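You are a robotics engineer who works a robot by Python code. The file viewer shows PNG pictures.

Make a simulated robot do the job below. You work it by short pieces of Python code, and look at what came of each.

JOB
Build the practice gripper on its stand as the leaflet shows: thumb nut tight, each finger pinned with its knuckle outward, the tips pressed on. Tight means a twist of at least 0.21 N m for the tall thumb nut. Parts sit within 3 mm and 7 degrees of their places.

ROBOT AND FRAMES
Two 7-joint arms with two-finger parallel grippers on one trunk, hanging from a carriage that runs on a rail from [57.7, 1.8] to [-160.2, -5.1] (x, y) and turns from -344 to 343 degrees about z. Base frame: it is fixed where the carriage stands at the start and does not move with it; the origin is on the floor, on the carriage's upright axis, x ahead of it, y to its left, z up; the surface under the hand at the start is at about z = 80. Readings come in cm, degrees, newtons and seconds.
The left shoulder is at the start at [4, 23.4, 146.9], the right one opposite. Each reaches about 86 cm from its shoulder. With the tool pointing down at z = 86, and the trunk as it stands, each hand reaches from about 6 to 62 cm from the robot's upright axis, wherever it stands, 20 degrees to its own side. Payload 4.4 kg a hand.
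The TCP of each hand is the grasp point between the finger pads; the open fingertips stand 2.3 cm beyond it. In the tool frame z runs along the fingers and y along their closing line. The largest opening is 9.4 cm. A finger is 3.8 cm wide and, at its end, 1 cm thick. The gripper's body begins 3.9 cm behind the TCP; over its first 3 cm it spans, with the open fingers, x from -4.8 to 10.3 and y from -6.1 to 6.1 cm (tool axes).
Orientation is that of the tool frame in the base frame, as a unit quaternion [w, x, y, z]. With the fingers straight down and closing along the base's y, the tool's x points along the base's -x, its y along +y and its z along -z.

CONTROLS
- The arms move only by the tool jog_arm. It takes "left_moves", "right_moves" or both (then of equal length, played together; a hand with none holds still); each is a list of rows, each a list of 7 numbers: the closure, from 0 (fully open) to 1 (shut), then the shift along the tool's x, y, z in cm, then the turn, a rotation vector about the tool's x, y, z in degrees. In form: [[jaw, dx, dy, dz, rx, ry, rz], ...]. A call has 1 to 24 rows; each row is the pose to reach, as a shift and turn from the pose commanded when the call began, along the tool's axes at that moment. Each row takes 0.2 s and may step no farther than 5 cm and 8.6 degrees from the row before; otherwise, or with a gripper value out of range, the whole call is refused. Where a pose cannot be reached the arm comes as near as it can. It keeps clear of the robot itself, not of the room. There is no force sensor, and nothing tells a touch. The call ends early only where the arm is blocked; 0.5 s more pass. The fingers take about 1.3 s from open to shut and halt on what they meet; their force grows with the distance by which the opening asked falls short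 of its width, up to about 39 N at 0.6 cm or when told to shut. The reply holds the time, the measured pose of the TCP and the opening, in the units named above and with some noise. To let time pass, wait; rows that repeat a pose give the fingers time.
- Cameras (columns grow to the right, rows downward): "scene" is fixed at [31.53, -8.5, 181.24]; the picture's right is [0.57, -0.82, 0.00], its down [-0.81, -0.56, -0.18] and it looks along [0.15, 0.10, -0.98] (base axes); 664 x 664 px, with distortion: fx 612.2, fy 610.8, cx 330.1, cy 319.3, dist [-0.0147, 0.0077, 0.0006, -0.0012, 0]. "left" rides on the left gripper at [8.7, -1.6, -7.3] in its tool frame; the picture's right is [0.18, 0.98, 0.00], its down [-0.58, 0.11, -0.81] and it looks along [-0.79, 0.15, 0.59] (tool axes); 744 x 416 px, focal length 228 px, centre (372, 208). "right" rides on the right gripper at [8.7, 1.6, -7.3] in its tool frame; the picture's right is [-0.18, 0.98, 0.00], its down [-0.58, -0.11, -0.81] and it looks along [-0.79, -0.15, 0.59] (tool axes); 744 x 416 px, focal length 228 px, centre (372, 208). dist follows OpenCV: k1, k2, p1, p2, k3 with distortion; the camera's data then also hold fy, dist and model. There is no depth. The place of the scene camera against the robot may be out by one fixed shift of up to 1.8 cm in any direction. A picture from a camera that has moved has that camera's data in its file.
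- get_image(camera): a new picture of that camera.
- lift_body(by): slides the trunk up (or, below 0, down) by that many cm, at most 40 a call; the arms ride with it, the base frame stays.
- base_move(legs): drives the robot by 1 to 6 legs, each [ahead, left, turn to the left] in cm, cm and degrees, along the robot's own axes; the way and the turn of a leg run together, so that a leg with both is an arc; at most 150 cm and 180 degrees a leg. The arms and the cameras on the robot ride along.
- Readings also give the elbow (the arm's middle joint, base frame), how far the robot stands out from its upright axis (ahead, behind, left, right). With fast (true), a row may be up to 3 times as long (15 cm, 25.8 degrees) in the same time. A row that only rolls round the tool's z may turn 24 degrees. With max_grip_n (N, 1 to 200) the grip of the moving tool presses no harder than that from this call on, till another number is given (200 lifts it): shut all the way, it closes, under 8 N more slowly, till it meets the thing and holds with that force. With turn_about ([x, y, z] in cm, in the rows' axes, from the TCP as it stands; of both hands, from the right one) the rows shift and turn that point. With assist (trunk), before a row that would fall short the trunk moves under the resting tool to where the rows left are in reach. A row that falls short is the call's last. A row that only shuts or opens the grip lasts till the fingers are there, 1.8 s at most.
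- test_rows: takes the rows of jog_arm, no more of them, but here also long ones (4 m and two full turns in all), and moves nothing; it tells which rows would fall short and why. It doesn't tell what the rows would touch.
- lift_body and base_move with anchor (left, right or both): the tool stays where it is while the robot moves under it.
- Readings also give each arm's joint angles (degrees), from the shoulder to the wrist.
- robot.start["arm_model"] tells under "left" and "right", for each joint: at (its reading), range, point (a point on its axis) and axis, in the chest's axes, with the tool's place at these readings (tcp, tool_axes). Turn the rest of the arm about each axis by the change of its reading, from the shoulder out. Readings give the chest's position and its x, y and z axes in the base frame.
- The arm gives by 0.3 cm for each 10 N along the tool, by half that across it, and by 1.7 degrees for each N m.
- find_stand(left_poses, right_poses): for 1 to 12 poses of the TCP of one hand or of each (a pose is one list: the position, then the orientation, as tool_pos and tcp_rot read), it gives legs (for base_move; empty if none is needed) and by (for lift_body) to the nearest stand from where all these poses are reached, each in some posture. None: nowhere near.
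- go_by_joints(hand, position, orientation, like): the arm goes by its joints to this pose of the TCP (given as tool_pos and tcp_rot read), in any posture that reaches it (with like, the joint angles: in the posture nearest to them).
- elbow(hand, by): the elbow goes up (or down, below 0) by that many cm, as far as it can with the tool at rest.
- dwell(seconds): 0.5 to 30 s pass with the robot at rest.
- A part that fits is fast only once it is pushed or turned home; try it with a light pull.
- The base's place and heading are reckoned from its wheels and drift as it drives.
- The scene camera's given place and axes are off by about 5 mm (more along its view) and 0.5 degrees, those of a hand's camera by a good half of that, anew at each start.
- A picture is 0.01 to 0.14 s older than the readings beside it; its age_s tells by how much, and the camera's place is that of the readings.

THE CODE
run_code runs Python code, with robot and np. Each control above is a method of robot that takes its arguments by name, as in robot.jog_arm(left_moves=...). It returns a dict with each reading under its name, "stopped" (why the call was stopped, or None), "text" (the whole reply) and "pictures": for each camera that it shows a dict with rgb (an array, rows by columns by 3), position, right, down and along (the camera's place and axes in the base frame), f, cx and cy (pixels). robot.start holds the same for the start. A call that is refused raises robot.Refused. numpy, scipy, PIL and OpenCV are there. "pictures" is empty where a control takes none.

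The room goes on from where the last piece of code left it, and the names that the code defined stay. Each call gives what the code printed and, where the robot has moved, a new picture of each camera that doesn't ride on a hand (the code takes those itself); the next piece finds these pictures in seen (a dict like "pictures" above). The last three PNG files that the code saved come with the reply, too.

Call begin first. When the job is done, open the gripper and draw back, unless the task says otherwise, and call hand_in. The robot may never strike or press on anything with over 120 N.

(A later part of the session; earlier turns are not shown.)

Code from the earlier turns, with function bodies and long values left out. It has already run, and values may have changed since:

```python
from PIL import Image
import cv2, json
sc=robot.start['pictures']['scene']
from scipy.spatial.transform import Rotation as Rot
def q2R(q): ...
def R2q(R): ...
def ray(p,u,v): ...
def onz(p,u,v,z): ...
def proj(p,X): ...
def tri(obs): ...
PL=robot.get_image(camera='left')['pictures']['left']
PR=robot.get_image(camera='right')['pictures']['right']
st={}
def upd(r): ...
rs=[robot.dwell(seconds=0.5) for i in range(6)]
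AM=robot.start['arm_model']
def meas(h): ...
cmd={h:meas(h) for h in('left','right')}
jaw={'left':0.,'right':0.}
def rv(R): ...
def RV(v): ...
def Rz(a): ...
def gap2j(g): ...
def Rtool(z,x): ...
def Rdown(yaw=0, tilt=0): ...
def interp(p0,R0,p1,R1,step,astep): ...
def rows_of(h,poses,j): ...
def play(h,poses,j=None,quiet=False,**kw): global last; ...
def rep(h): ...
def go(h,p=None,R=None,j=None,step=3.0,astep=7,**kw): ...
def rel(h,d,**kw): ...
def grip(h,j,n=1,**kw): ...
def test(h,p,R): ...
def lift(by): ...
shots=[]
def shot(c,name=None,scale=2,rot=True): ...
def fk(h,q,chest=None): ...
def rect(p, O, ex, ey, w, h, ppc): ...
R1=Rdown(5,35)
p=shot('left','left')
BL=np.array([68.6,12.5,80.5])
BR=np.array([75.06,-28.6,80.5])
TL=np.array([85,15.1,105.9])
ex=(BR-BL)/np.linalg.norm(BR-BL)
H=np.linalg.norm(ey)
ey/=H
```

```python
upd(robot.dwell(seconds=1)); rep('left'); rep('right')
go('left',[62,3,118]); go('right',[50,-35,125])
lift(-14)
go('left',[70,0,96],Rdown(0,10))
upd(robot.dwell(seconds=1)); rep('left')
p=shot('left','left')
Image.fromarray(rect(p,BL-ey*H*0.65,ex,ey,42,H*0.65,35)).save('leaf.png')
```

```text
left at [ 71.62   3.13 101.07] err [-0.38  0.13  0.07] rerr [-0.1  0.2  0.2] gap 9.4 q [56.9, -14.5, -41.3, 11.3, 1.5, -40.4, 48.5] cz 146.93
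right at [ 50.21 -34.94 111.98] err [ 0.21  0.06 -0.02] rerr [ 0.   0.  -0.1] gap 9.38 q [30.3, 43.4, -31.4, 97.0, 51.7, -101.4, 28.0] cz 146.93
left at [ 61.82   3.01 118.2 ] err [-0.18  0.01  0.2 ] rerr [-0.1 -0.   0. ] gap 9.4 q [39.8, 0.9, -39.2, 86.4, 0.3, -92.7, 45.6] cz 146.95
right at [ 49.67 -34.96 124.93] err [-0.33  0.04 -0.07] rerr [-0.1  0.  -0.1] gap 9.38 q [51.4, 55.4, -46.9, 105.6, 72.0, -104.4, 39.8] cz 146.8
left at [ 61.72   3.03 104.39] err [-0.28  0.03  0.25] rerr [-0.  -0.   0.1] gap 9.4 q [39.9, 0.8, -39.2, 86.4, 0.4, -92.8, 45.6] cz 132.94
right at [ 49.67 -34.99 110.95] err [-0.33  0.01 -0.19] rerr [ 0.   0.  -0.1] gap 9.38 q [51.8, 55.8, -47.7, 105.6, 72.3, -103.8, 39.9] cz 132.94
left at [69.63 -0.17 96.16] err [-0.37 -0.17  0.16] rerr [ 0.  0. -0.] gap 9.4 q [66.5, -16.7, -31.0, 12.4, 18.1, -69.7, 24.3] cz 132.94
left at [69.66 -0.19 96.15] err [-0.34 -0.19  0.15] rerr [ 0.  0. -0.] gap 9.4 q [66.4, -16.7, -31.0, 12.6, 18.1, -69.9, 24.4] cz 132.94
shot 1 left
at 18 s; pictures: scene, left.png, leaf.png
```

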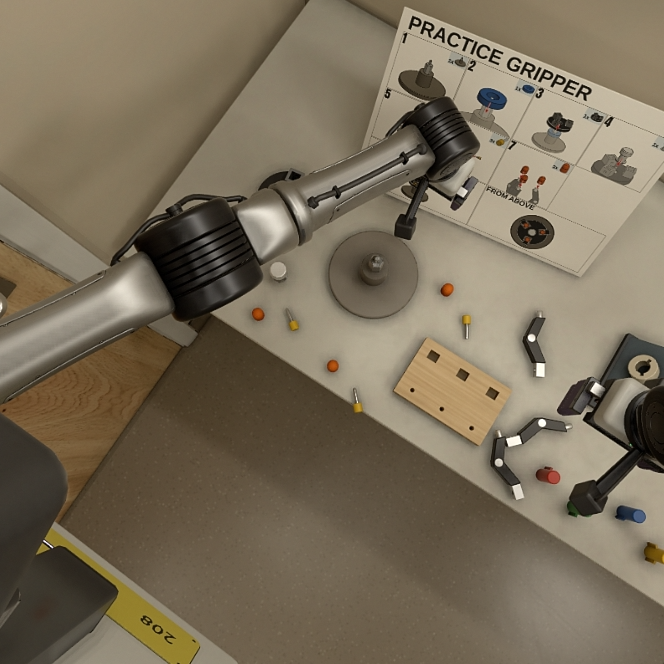

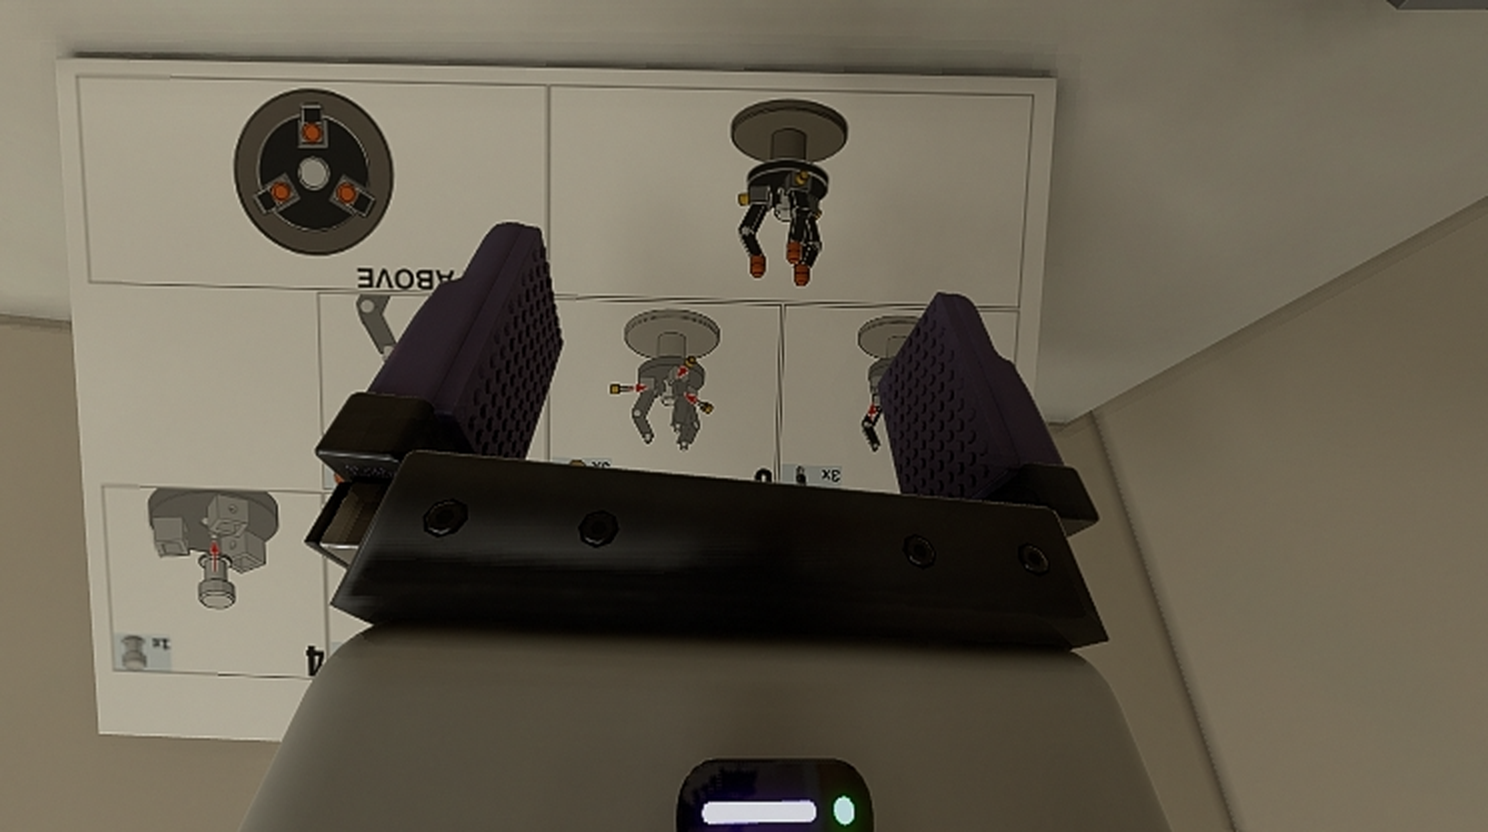

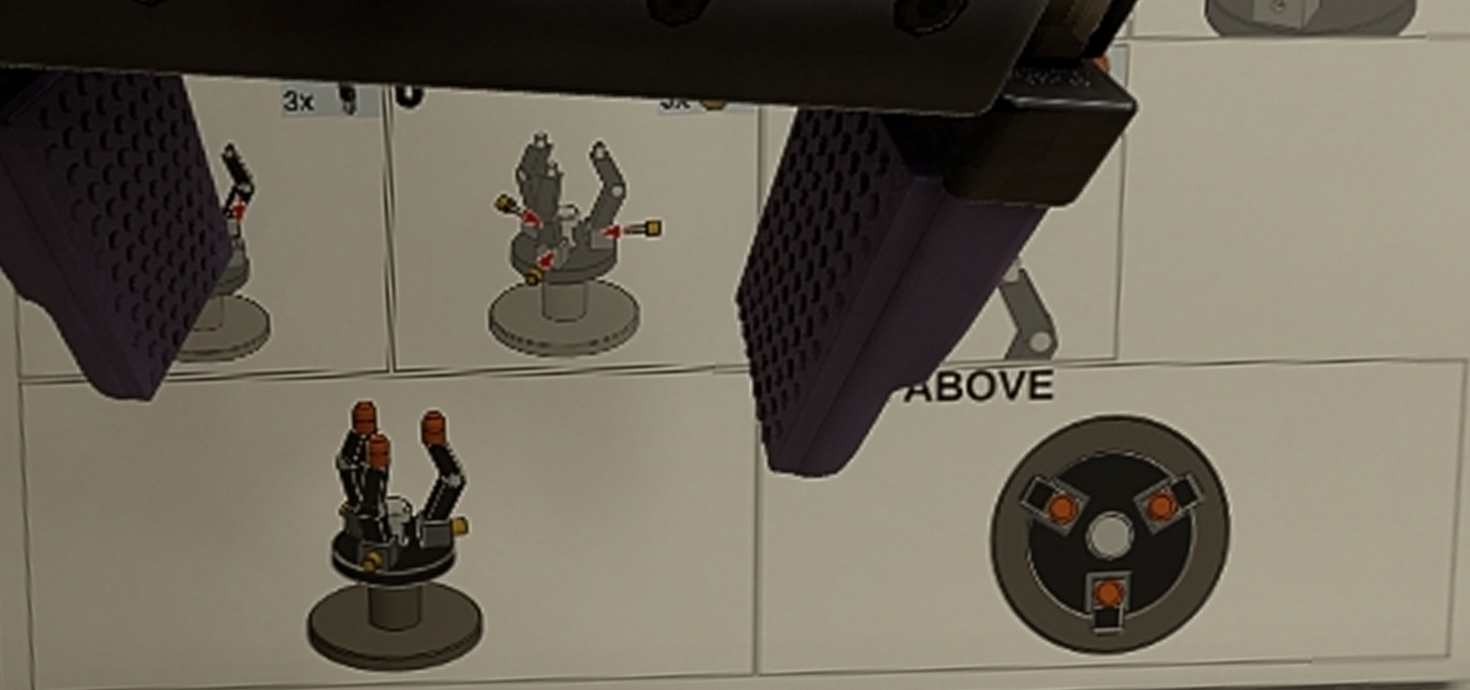

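```python
go('left',[62,3,108],Rdown(0,10))
go('left',[48,12,108],Rdown(0,10))
go('right',[46,-30,108],Rdown(0,10))
r=upd(robot.base_move(legs=[[10,0,0]]))
print(r['text'])
for h in cmd: cmd[h]=meas(h)
shot('left','left');shot('right','right')
```

```text
left at [ 61.59   2.98 108.14] err [-0.41 -0.02  0.14] rerr [ 0.  -0.1 -0. ] gap 9.4 q [49.2, -3.7, -30.9, 75.6, 17.5, -110.9, 33.3] cz 132.94
STOPPED stopped in row 6 (left hand): the arm was blocked; the commanded pose is now the measured one
left at [ 51.33   9.32 108.32] err [0. 0. 0.] rerr [0. 0. 0.] gap 9.4 q [45.7, 18.0, -45.3, 105.6, 40.7, -115.2, 54.1] cz 132.77
right at [ 45.84 -29.64 108.05] err [-0.16  0.36  0.05] rerr [0.3 0.2 0.1] gap 9.38 q [44.4, 56.7, -48.7, 120.2, 62.4, -95.7, 51.4] cz 132.77
clock: 24.4
left_tool_pos: [52.7, 9.22, 108.16]
left_tcp_rot: [0.091, 0.002, 0.996, -0.001]
left_finger_gap: 9.4
left_joint angles: [45.6, 18.0, -45.3, 105.7, 40.6, -115.3, 54.2]
left_elbow: [32.72, 32.89, 108.87]
right_tool_pos: [47.03, -29.74, 107.93]
right_tcp_rot: [0.085, -0.001, 0.996, 0.003]
right_finger_gap: 9.38
right_joint angles: [44.4, 56.7, -48.8, 120.2, 62.4, -95.7, 51.4]
right_elbow: [22.4, -53.37, 118.1]
trunk travel left (down, up): [-46.6, 30.4]
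robot x, y, heading: [1.23, 0.35, 0.0]
stands out: [55.2, 9.4, 40.3, 61.7]
chest position: [1.42, 0.02, 132.82]
chest axes: [[1.0, 0.0, -0.0001], [0.0, 1.0, -0.0008], [0.0001, 0.0008, 1.0]]
stopped in leg 1: the robot was blocked; the commanded pose is now the measured one
shot 2 left
shot 3 right
at 24 s; pictures: scene, left.png, right.png
```

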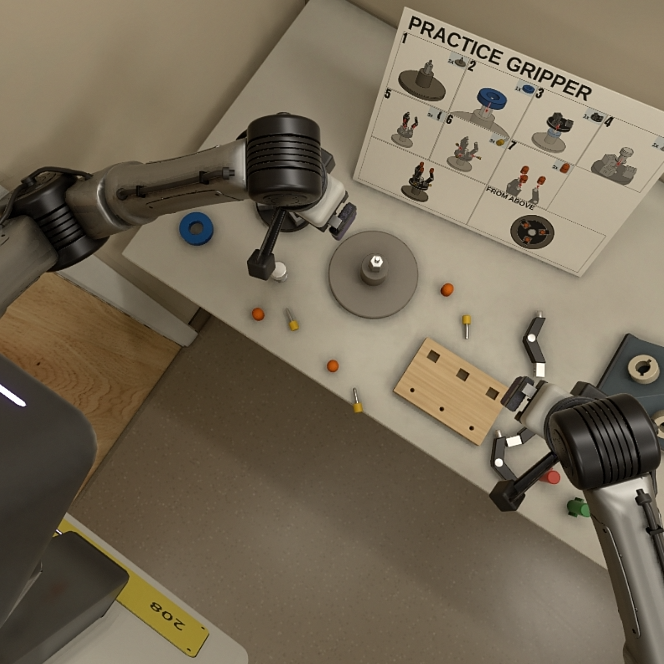

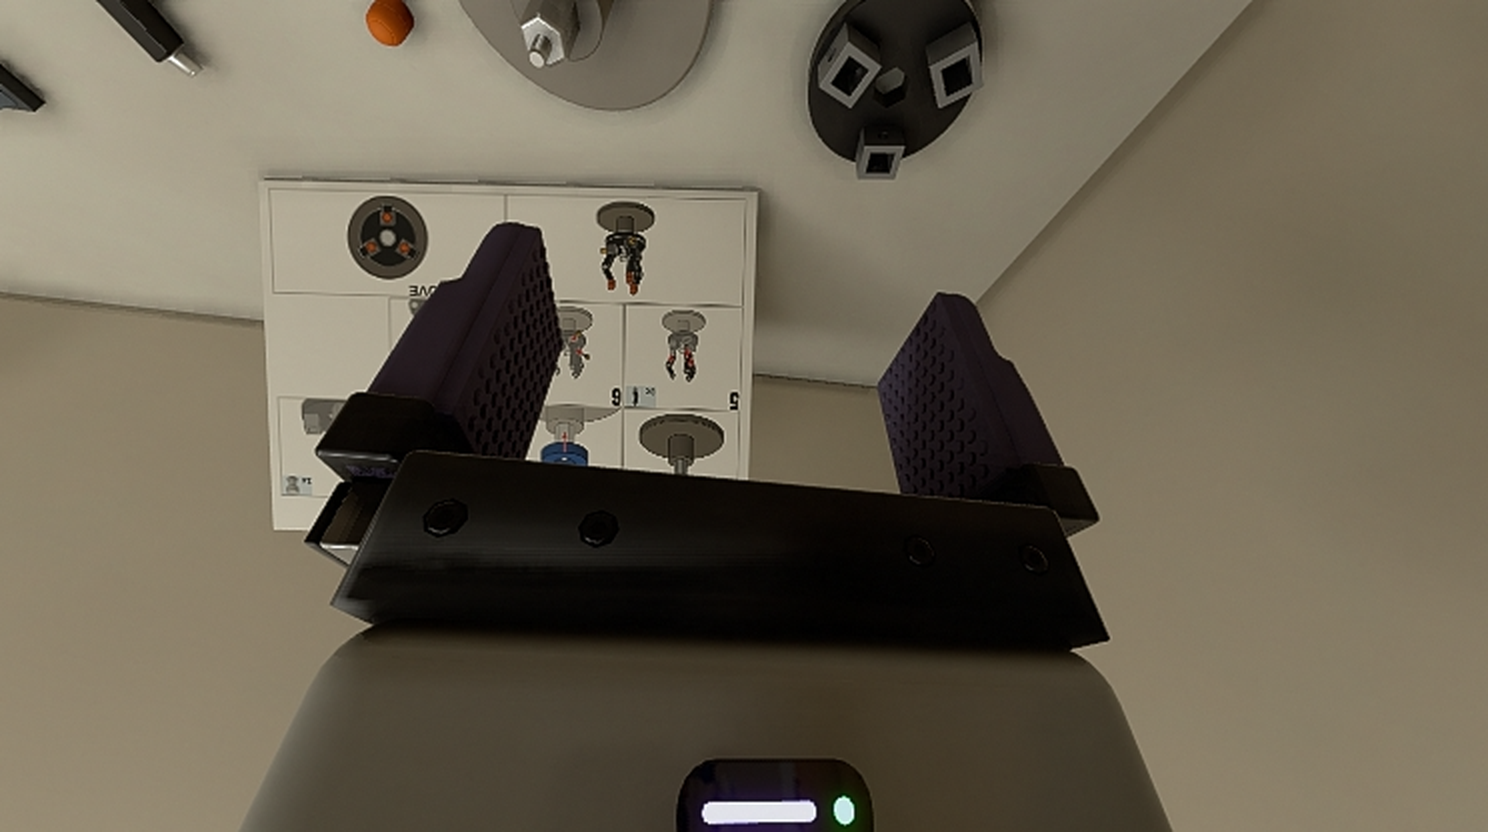

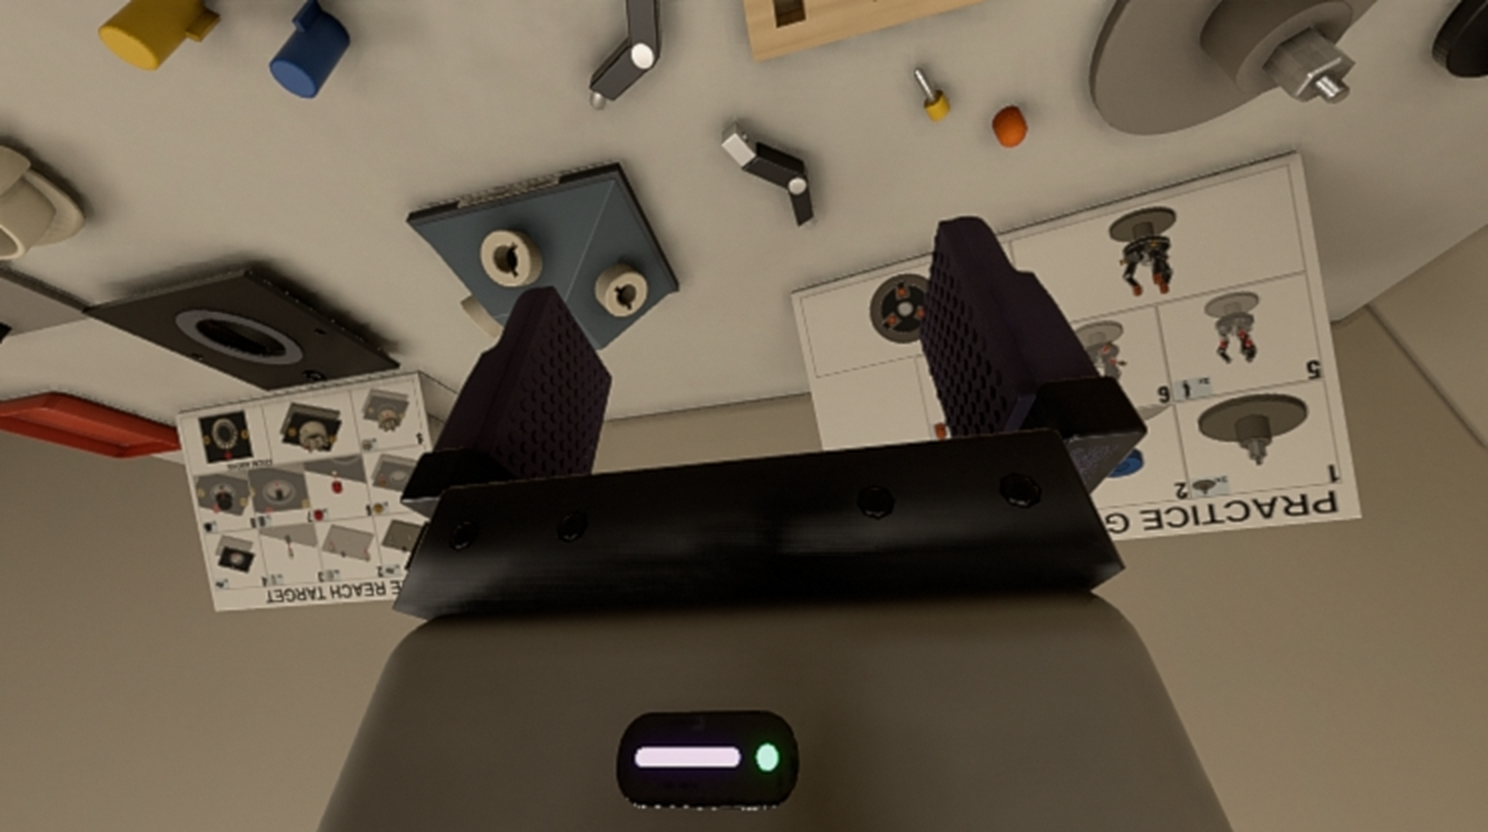

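```python
class Stop(Exception): pass
_play=play
def play(h,poses,j=None,quiet=False,**kw):
    ok=_play(h,poses,j,quiet,**kw)
    if not ok: raise Stop()
    return ok
def rep(h):
    p,R=meas(h); print(h,'at',p.round(2),'err',(p-cmd[h][0]).round(2),'rerr',rv(R@cmd[h][1].T).round(1),'gap',st[h+'_finger_gap'],'q',st[h+'_joint angles'],'elb',np.round(st[h+'_elbow']),'cz',st['chest position'][2])
s=shot('scene')
for uv in [(192,345),(45,275),(205,308)]: print(uv,onz(s,*uv,0).round(1))
for uv in [(122,254),(310,0),(180,135),(275,40)]: print(uv,onz(s,*uv,80).round(1))
print(onz(shots[2],500,141,80), onz(shots[2],624,1,80))
go('left',[58,5,108],step=1.5)
Image.fromarray(sc['rgb']).crop((0,0,332,400)).resize((996,1200),Image.LANCZOS).save('a.png')
```

```text
shot 4 scene
(192, 345) [29.1 40.2  0. ]
(45, 275) [20.6 90.2  0. ]
(205, 308) [40.4 43.8  0. ]
(122, 254) [35.9 38.1 80. ]
(310, 0) [94.8 40.3 80. ]
(180, 135) [59.2 43.5 80. ]
(275, 40) [84.3 40.7 80. ]
[73.63250538 38.64937491 80.        ] [50.62414033 37.19740001 80.        ]
left at [ 57.98   4.99 107.94] err [-0.02 -0.01 -0.06] rerr [0.1 0.1 0. ] gap 9.4 q [58.6, 16.1, -59.4, 90.7, 49.2, -103.2, 58.4] elb [ 38.  31. 115.] cz 132.97
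at 26 s; pictures: scene, a.png
```

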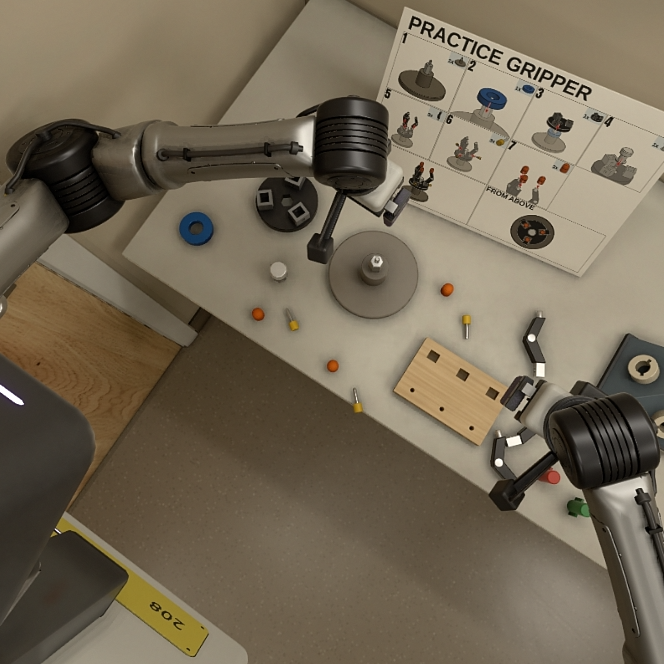

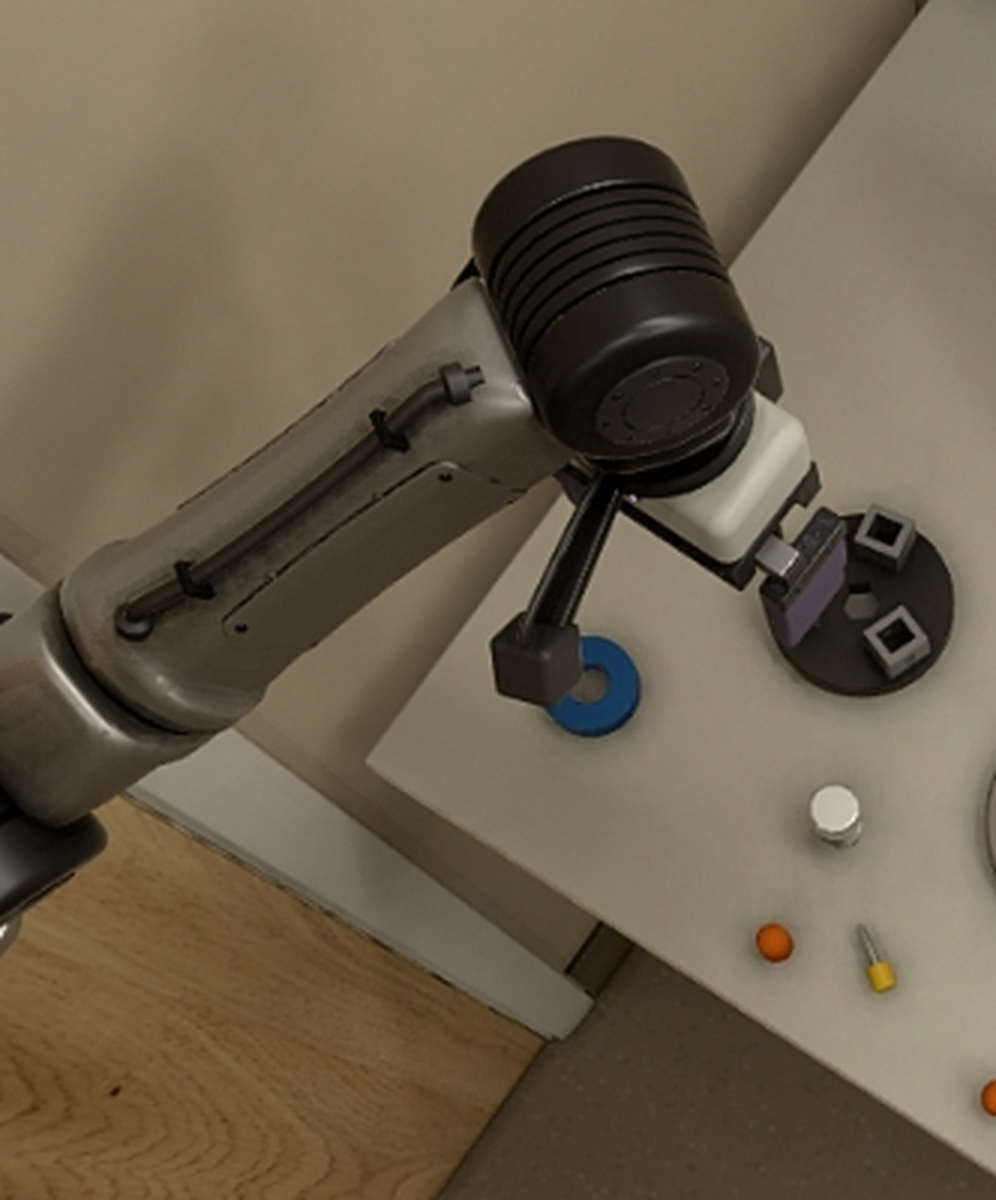

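```python
r=robot.test_rows(left_moves=rows_of('left',[(np.array([58,5,100.]),cmd['left'][1])],0)); print(r)
def elbow(h,by):
    r=upd(robot.elbow(hand=h,by=by)); 
    if r['stopped']: print('stopped',r['stopped'])
    rep(h); print(st['stands out'])
elbow('left',-4)
lift(14)
print(st['stands out'])
```

```text
{'stopped': None, 'text': 'every row is in reach', 'every row is in reach': '', 'pictures': {}}
left at [ 57.76   5.05 107.81] err [-0.24  0.05 -0.19] rerr [ 0.   0.1 -0. ] gap 9.4 q [51.5, 11.2, -48.4, 90.7, 38.9, -109.6, 51.2] elb [ 36.  28. 111.] cz 132.98
[60.5, 9.4, 36.1, 61.6]
left at [ 57.9    5.05 121.91] err [-0.1   0.05  0.05] rerr [0. 0. 0.] gap 9.4 q [51.7, 11.3, -48.5, 90.9, 39.1, -109.7, 51.4] elb [ 36.  28. 126.] cz 146.84
right at [ 47.13 -29.65 121.78] err [ 0.1   0.09 -0.01] rerr [0. 0. 0.] gap 9.38 q [44.4, 56.7, -48.8, 120.1, 62.4, -95.7, 51.4] elb [ 22. -53. 132.] cz 146.84
[60.5, 9.4, 36.1, 61.6]
at 29 s; pictures: scene
```

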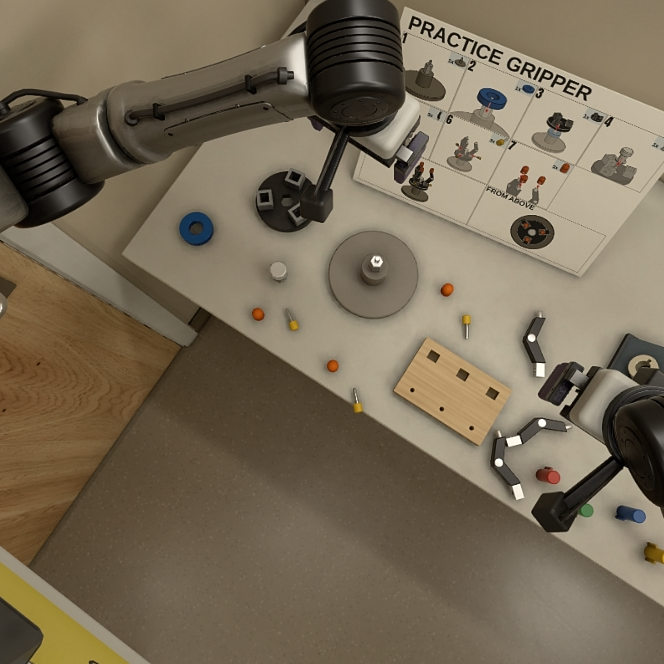

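```python
def wallcheck():
    if st['left_elbow'][1]>30.0:
        rep('left'); print('elbow near wall',st['stands out']); raise Stop()
def goL(p=None,R=None,j=None,step=3.0,astep=7,chunk=2,**kw):
    p0,R0=cmd['left']; p=p0 if p is None else np.array(p,float); R=R0 if R is None else R
    ps=interp(p0,R0,p,R,step,astep); i=0
    while i<len(ps):
        e=st['left_elbow'][1]
        n=1 if e>27 else (2 if e>24 else 4)
        play('left',ps[i:i+n],j,quiet=True,**kw); i+=n
        if st['left_elbow'][1]>28.5:
            upd(robot.elbow(hand='left',by=-3)); print('tucked',np.round(st['left_elbow'],1))
        wallcheck()
    rep('left')
goL([55,5,102],Rdown(0,10))
elbow('left',-4)
go('right',[46,-28,104],Rdown(0,0))
print(st['stands out'])
```

```text
tucked [ 33.1  26.3 122.2]
left at [ 54.94   5.08 102.05] err [-0.06  0.08  0.05] rerr [ 0.  -0.1 -0.3] gap 9.4 q [33.2, 8.2, -47.4, 79.4, 22.1, -89.7, 43.4] elb [ 28.  26. 117.] cz 146.79
left at [ 54.98   5.13 102.05] err [-0.02  0.13  0.05] rerr [ 0.  -0.1 -0.2] gap 9.4 q [25.5, -1.4, -30.1, 79.3, 6.4, -93.2, 29.6] elb [ 24.  21. 115.] cz 146.83
[57.6, 9.4, 29.9, 61.6]
right at [ 46.03 -27.7  104.31] err [0.03 0.3  0.31] rerr [-0.  -0.2 -0. ] gap 9.38 q [33.5, 47.6, -57.0, 102.8, 53.1, -84.9, 46.0] elb [ 22. -49. 125.] cz 146.83
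[57.6, 9.4, 29.9, 57.6]
at 37 s; pictures: scene
```

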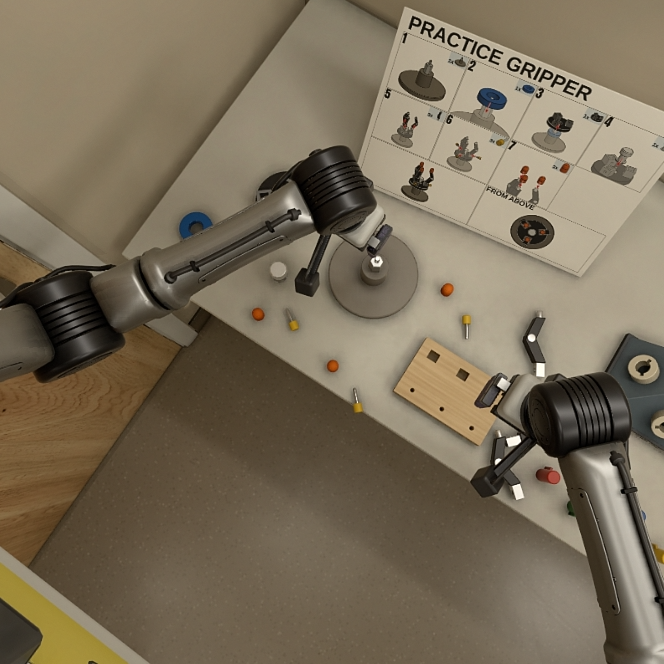

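```python
r=upd(robot.base_move(legs=[[10,0,0]]))
print(r['stopped'],st['robot x, y, heading'],st['chest position'],st['stands out'])
if r['stopped']: raise Stop()
for h in cmd: cmd[h]=meas(h)
goL([52,3,100],Rdown(0,0))
shot('left','a')
goL([50,20,96],Rdown(0,0))
shot('left','b')
```

```text
None [11.66, 0.41, 0.0] [11.39, 0.36, 146.97] [57.6, 9.4, 29.9, 57.5]
left at [ 52.02   3.12 100.28] err [0.02 0.12 0.28] rerr [ 0.1 -0.1  0.1] gap 9.4 q [11.5, -1.7, -33.6, 95.0, 5.0, -105.4, 34.4] elb [ 25.  21. 111.] cz 146.83
shot 5 left
tucked [ 20.1  25.3 109.8]
tucked [ 19.   28.6 109.9]
left at [50.09 20.31 96.18] err [0.09 0.31 0.18] rerr [0.1 0.  0.1] gap 9.4 q [0.5, 8.8, -14.8, 101.9, 8.7, -100.0, 16.2] elb [ 19.  29. 110.] cz 146.8
shot 6 left
at 44 s; pictures: scene, a.png, b.png
```

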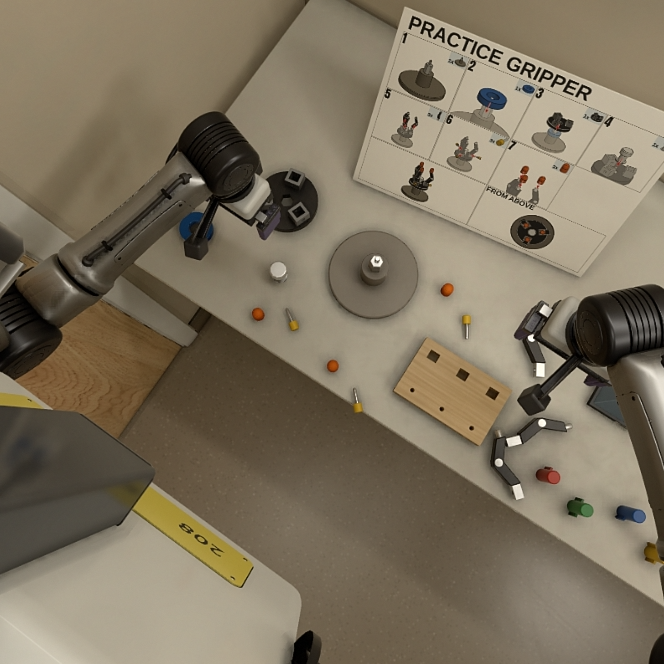

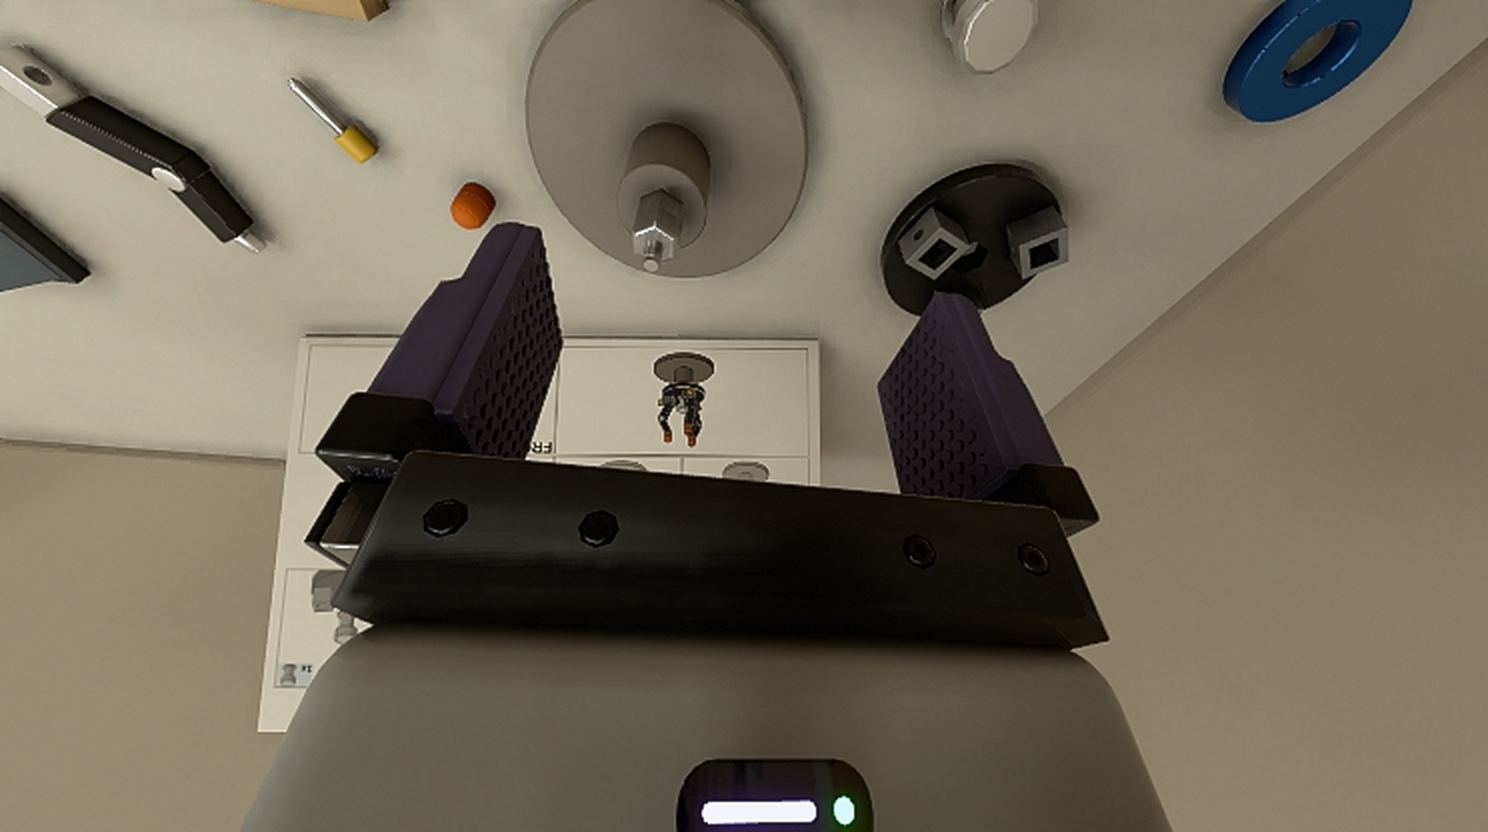

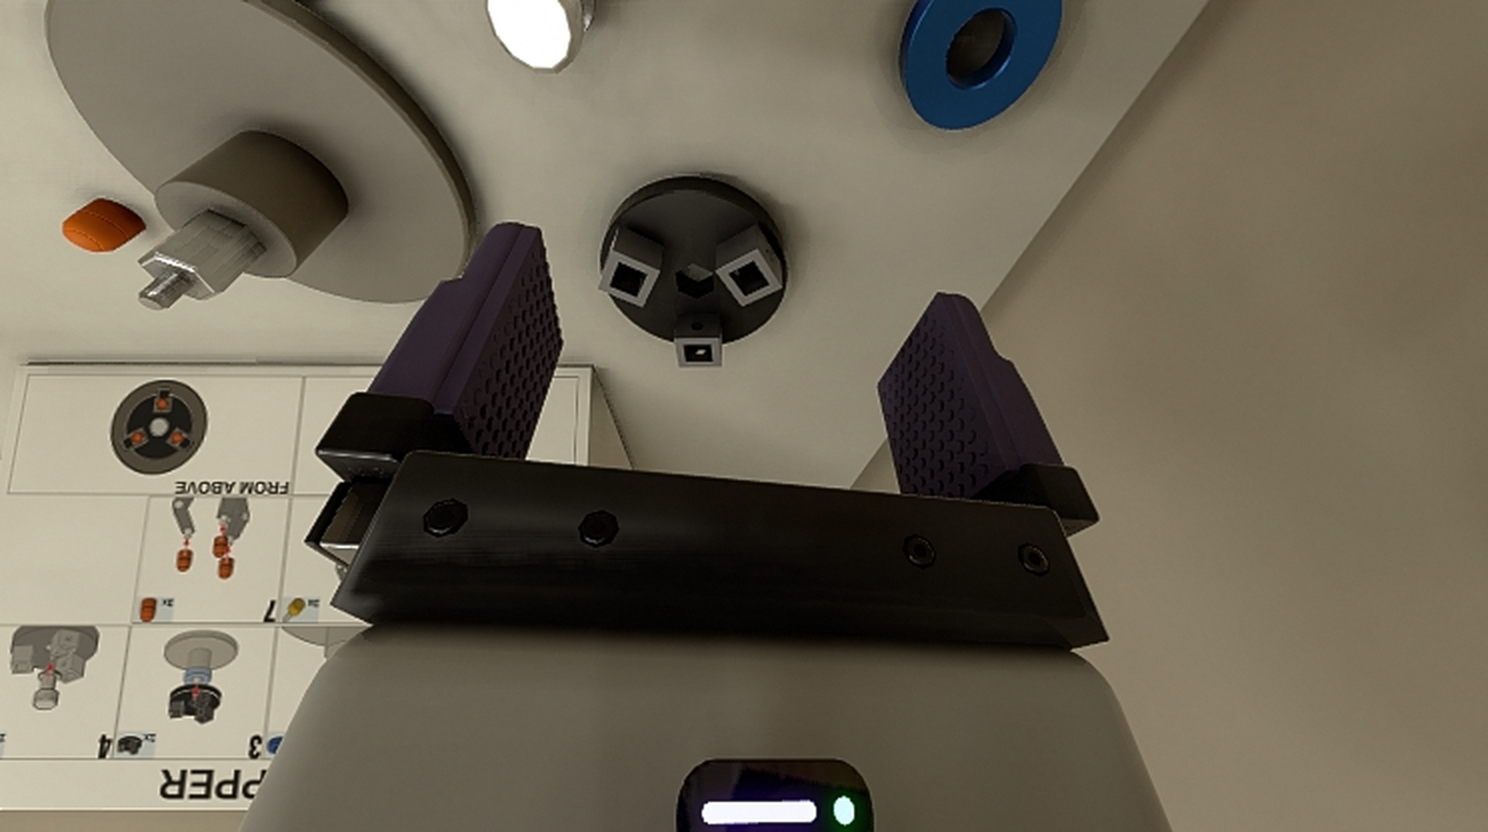

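```python
go('right',[50,-42,108],Rdown(0,0))
calL=[5,6]
def settle(t=0.5): upd(robot.dwell(seconds=t))
for P,y,t in [([50,8,99],-30,0),([52,-6,99],25,0),([56,-12,98],0,10),([46,-14,98],-25,-10),([48,-4,100],-60,-10),([62,8,98],-45,0),([62,-4,98],40,0)]:
    goL(P,Rdown(y,t)); settle(); calL.append(shot('left')['id'])
W=np.zeros((416*3,744*3,3),np.uint8)
for k,i in enumerate(calL): W[k//3*416:(k//3+1)*416,k%3*744:(k%3+1)*744]=shots[i]['rgb']
Image.fromarray(W).save('a.png')
```

```text
right at [ 50.15 -42.04 107.89] err [ 0.15 -0.04 -0.11] rerr [ 0.1 -0.3  0.3] gap 9.38 q [24.2, 71.5, -50.7, 110.0, 64.4, -73.2, 35.5] elb [ 23. -58. 135.] cz 146.8
left at [50.15  7.93 99.01] err [ 0.15 -0.07  0.01] rerr [ 0.1 -0.  -0.1] gap 9.4 q [7.6, 4.7, -32.2, 100.7, 8.1, -104.6, 3.2] elb [ 23.  25. 110.] cz 146.8
shot 7 left
left at [51.91 -6.03 99.02] err [-0.09 -0.03  0.02] rerr [ 0.2  0.2 -0.2] gap 9.4 q [28.4, 0.7, -60.8, 82.5, 25.0, -96.3, 85.0] elb [ 34.  22. 114.] cz 146.78
shot 8 left
left at [ 56.14 -12.    98.15] err [0.14 0.   0.15] rerr [-0.1 -0.3 -0.2] gap 9.4 q [36.6, -6.4, -70.7, 68.1, 22.8, -83.7, 65.9] elb [ 38.  17. 118.] cz 146.84
shot 9 left
left at [ 45.97 -13.8   98.27] err [-0.03  0.2   0.27] rerr [ 0.1 -0.4  0.1] gap 9.4 q [34.6, -8.4, -75.0, 71.4, 38.2, -96.2, 47.4] elb [ 37.  15. 117.] cz 146.84
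shot 10 left
left at [ 47.85  -3.64 100.15] err [-0.15  0.36  0.15] rerr [-0.1 -0.1  0. ] gap 9.4 q [40.6, 6.7, -81.1, 88.3, 43.9, -98.9, 17.7] elb [ 40.  25. 119.] cz 146.84
shot 11 left
tucked [ 37.4  27.6 117.1]
tucked [ 34.5  26.  114.6]
left at [61.92  8.08 98.11] err [-0.08  0.08  0.11] rerr [-0.2  0.2 -0.3] gap 9.4 q [30.2, 9.7, -45.6, 76.3, 27.7, -92.2, -5.2] elb [ 36.  28. 116.] cz 146.84
shot 12 left
left at [61.78 -4.04 98.06] err [-0.22 -0.04  0.06] rerr [-0.1 -0.  -0.2] gap 9.4 q [27.3, -13.1, -31.1, 62.5, 3.7, -92.3, 73.1] elb [ 34.  14. 116.] cz 146.88
shot 13 left
at 73 s; pictures: scene
```

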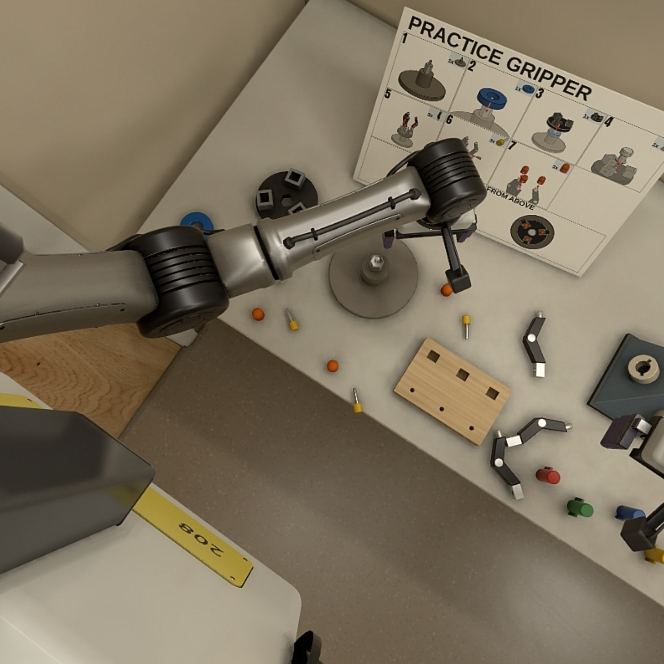

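View /workdir/runs/start0/a.png

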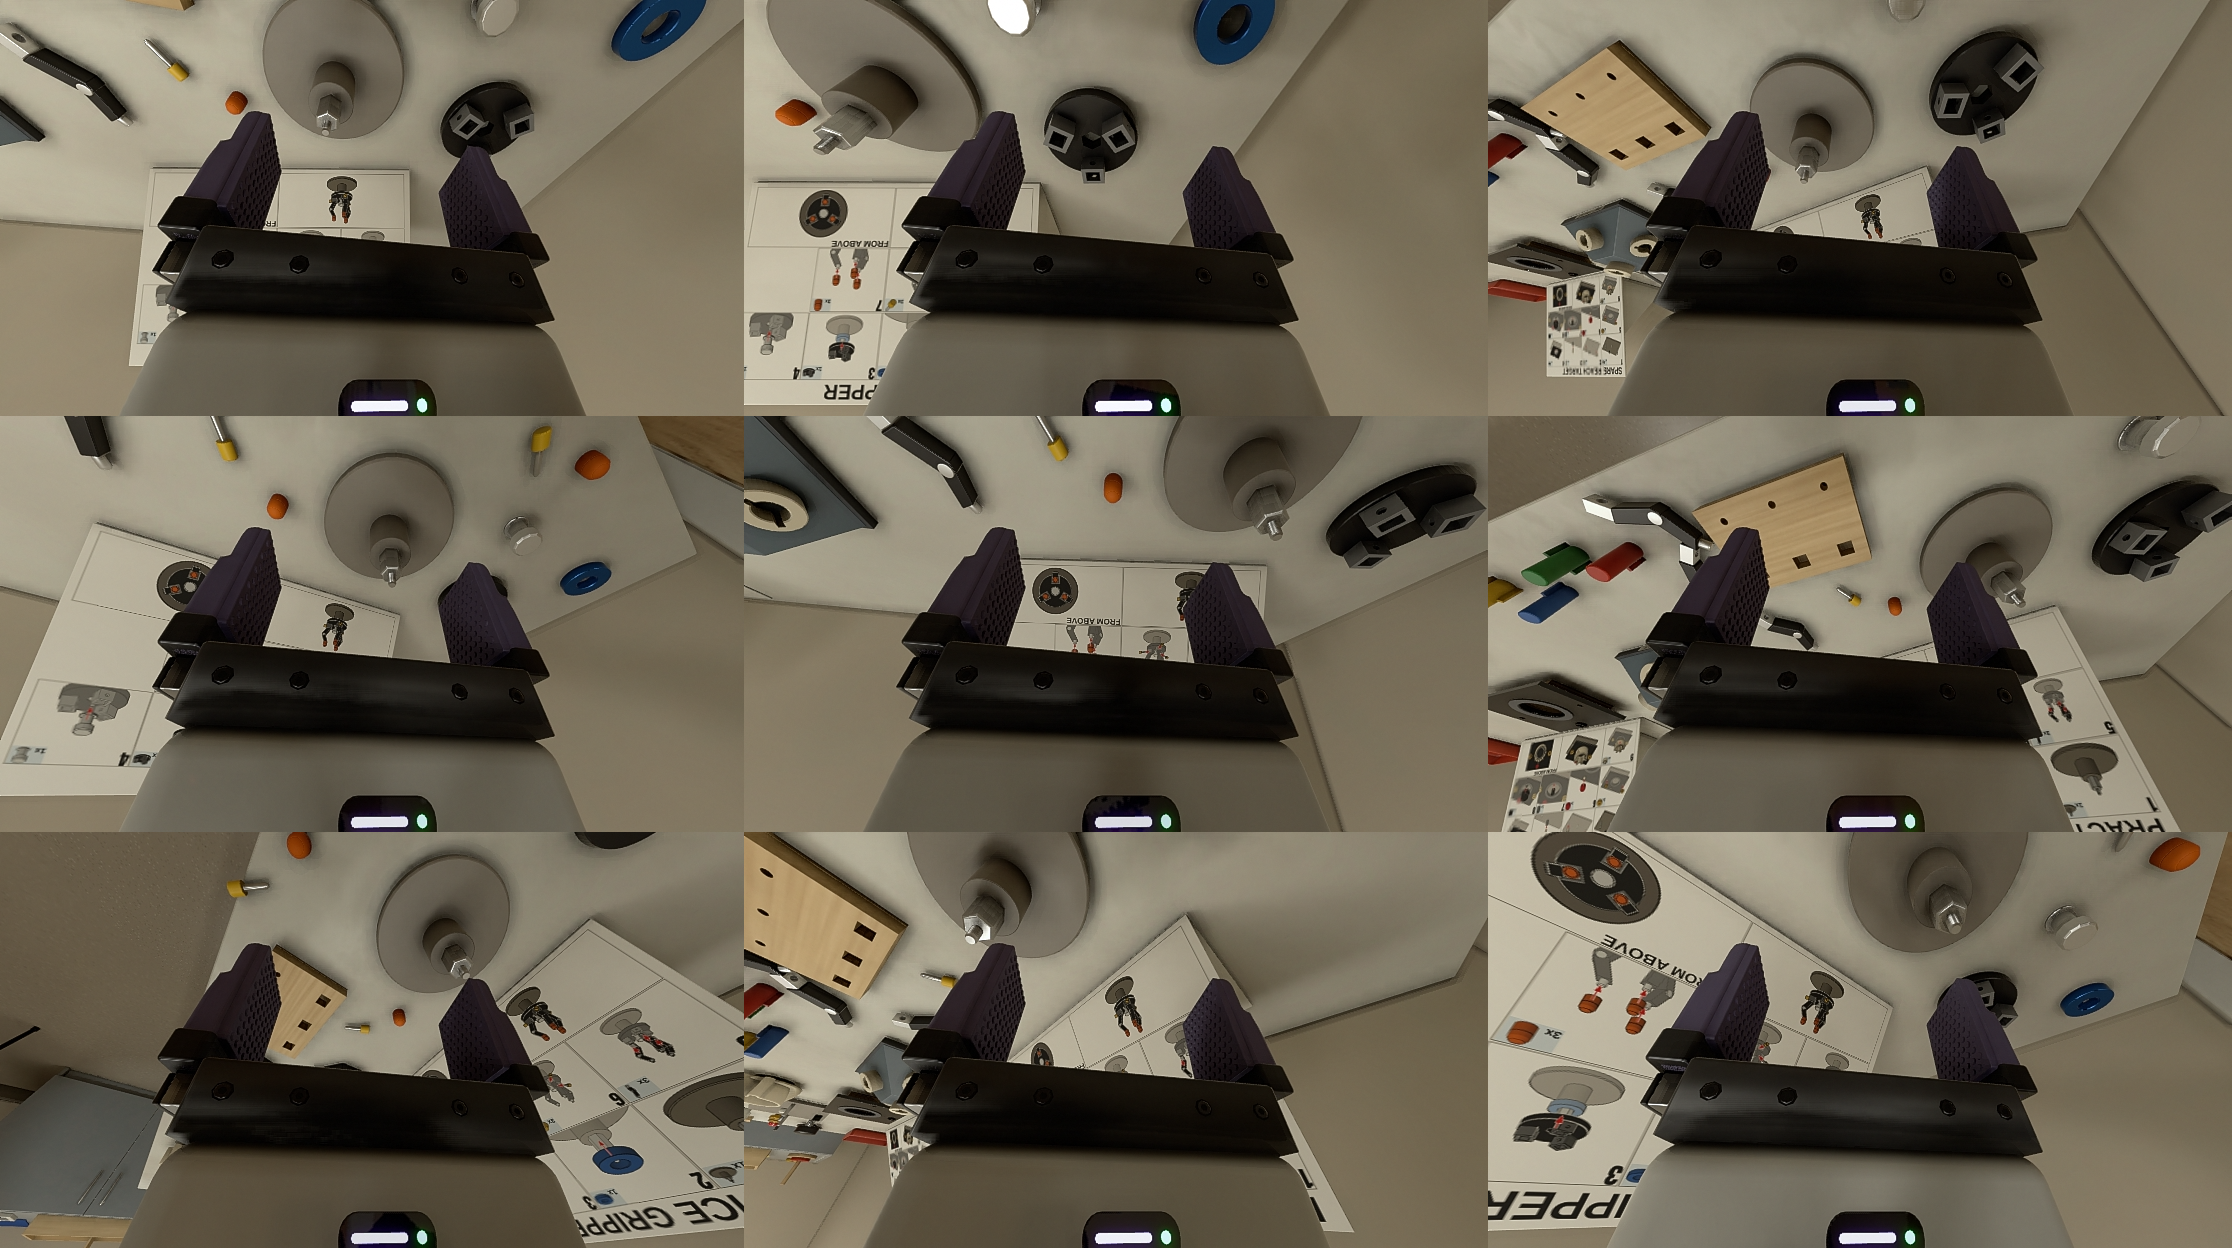

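```python
goL([56,6,101],Rdown(0,0)); goL([50,17,100],Rdown(0,0))
calR=[]
for P,y,t in [([50,-34,98],0,0),([46,-26,94],20,-10),([52,-20,95],45,0),([60,-14,97],10,0),([56,-14,97],-35,0),([52,-8,99],0,-10),([62,-20,94],60,0),([48,-18,92],-10,0),([56,-26,93],-50,0)]:
    go('right',P,Rdown(y,t)); settle(); calR.append(shot('right')['id'])
def sheet(ids,name='a.png',cols=3):
    n=(len(ids)+cols-1)//cols
    W=np.zeros((416*n,744*cols,3),np.uint8)
    for k,i in enumerate(ids): W[k//cols*416:(k//cols+1)*416,k%cols*744:(k%cols+1)*744]=shots[i]['rgb']
    Image.fromarray(W).resize((W.shape[1]*2//3,W.shape[0]*2//3) if cols==3 else (W.shape[1],W.shape[0]),Image.LANCZOS).save(name)
sheet(calR)
```

```text
left at [ 56.     6.15 101.08] err [0.   0.15 0.08] rerr [-0.2 -0.  -0.3] gap 9.4 q [20.0, 6.2, -38.4, 91.7, 17.6, -103.3, 39.1] elb [ 30.  26. 113.] cz 146.94
tucked [ 24.   22.4 110.3]
left at [ 50.26  17.35 100.25] err [0.26 0.35 0.25] rerr [-0.2  0.  -0.1] gap 9.4 q [2.3, 6.5, -16.8, 107.2, 7.4, -107.2, 18.5] elb [ 20.  27. 110.] cz 146.91
right at [ 50.2  -33.72  98.01] err [0.2  0.28 0.01] rerr [ 0.1 -0.2  0.2] gap 9.38 q [21.8, 55.7, -56.1, 102.6, 50.4, -72.1, 42.0] elb [ 26. -53. 126.] cz 146.91
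shot 14 right
right at [ 46.16 -25.87  93.9 ] err [ 0.16  0.13 -0.1 ] rerr [-0.   0.1 -0. ] gap 9.38 q [25.2, 45.8, -66.2, 100.4, 48.5, -81.0, 31.7] elb [ 29. -48. 122.] cz 146.93
shot 15 right
right at [ 52.04 -19.96  94.79] err [ 0.04  0.04 -0.21] rerr [-0.   0.   0.1] gap 9.38 q [32.0, 39.3, -70.3, 97.0, 44.6, -76.0, 10.8] elb [ 33. -44. 121.] cz 146.92
shot 16 right
right at [ 60.04 -13.86  96.71] err [ 0.04  0.14 -0.29] rerr [-0.3  0.3 -0.4] gap 9.38 q [36.1, 25.0, -62.7, 82.3, 43.3, -82.9, 38.9] elb [ 37. -36. 119.] cz 146.83
shot 17 right
right at [ 56.07 -13.93  96.83] err [ 0.07  0.07 -0.17] rerr [-0.   0.3 -0.2] gap 9.38 q [25.5, 24.4, -51.7, 90.8, 34.8, -89.3, 81.6] elb [ 33. -36. 116.] cz 146.83
shot 18 right
right at [51.99 -8.15 98.94] err [-0.01 -0.15 -0.06] rerr [0.  0.1 0.2] gap 9.38 q [31.1, 21.6, -61.2, 92.9, 45.6, -96.4, 56.9] elb [ 36. -34. 117.] cz 146.79
shot 19 right
right at [ 61.97 -19.96  93.63] err [-0.03  0.04 -0.37] rerr [-0.1 -0.2  0.2] gap 9.38 q [40.2, 30.1, -70.1, 75.0, 50.5, -72.1, -16.3] elb [ 38. -39. 122.] cz 146.79
shot 20 right
right at [ 48.15 -17.95  91.88] err [ 0.15  0.05 -0.12] rerr [-0.  -0.1 -0.1] gap 9.38 q [17.8, 33.9, -57.9, 97.7, 33.3, -79.7, 62.0] elb [ 27. -42. 116.] cz 146.81
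shot 21 right
right at [ 56.25 -25.91  92.91] err [ 0.25  0.09 -0.09] rerr [-0.3 -0.  -0.2] gap 9.38 q [19.6, 33.1, -43.7, 86.1, 37.6, -80.4, 83.6] elb [ 29. -42. 117.] cz 146.83
shot 22 right
at 99 s; pictures: scene, a.png
```

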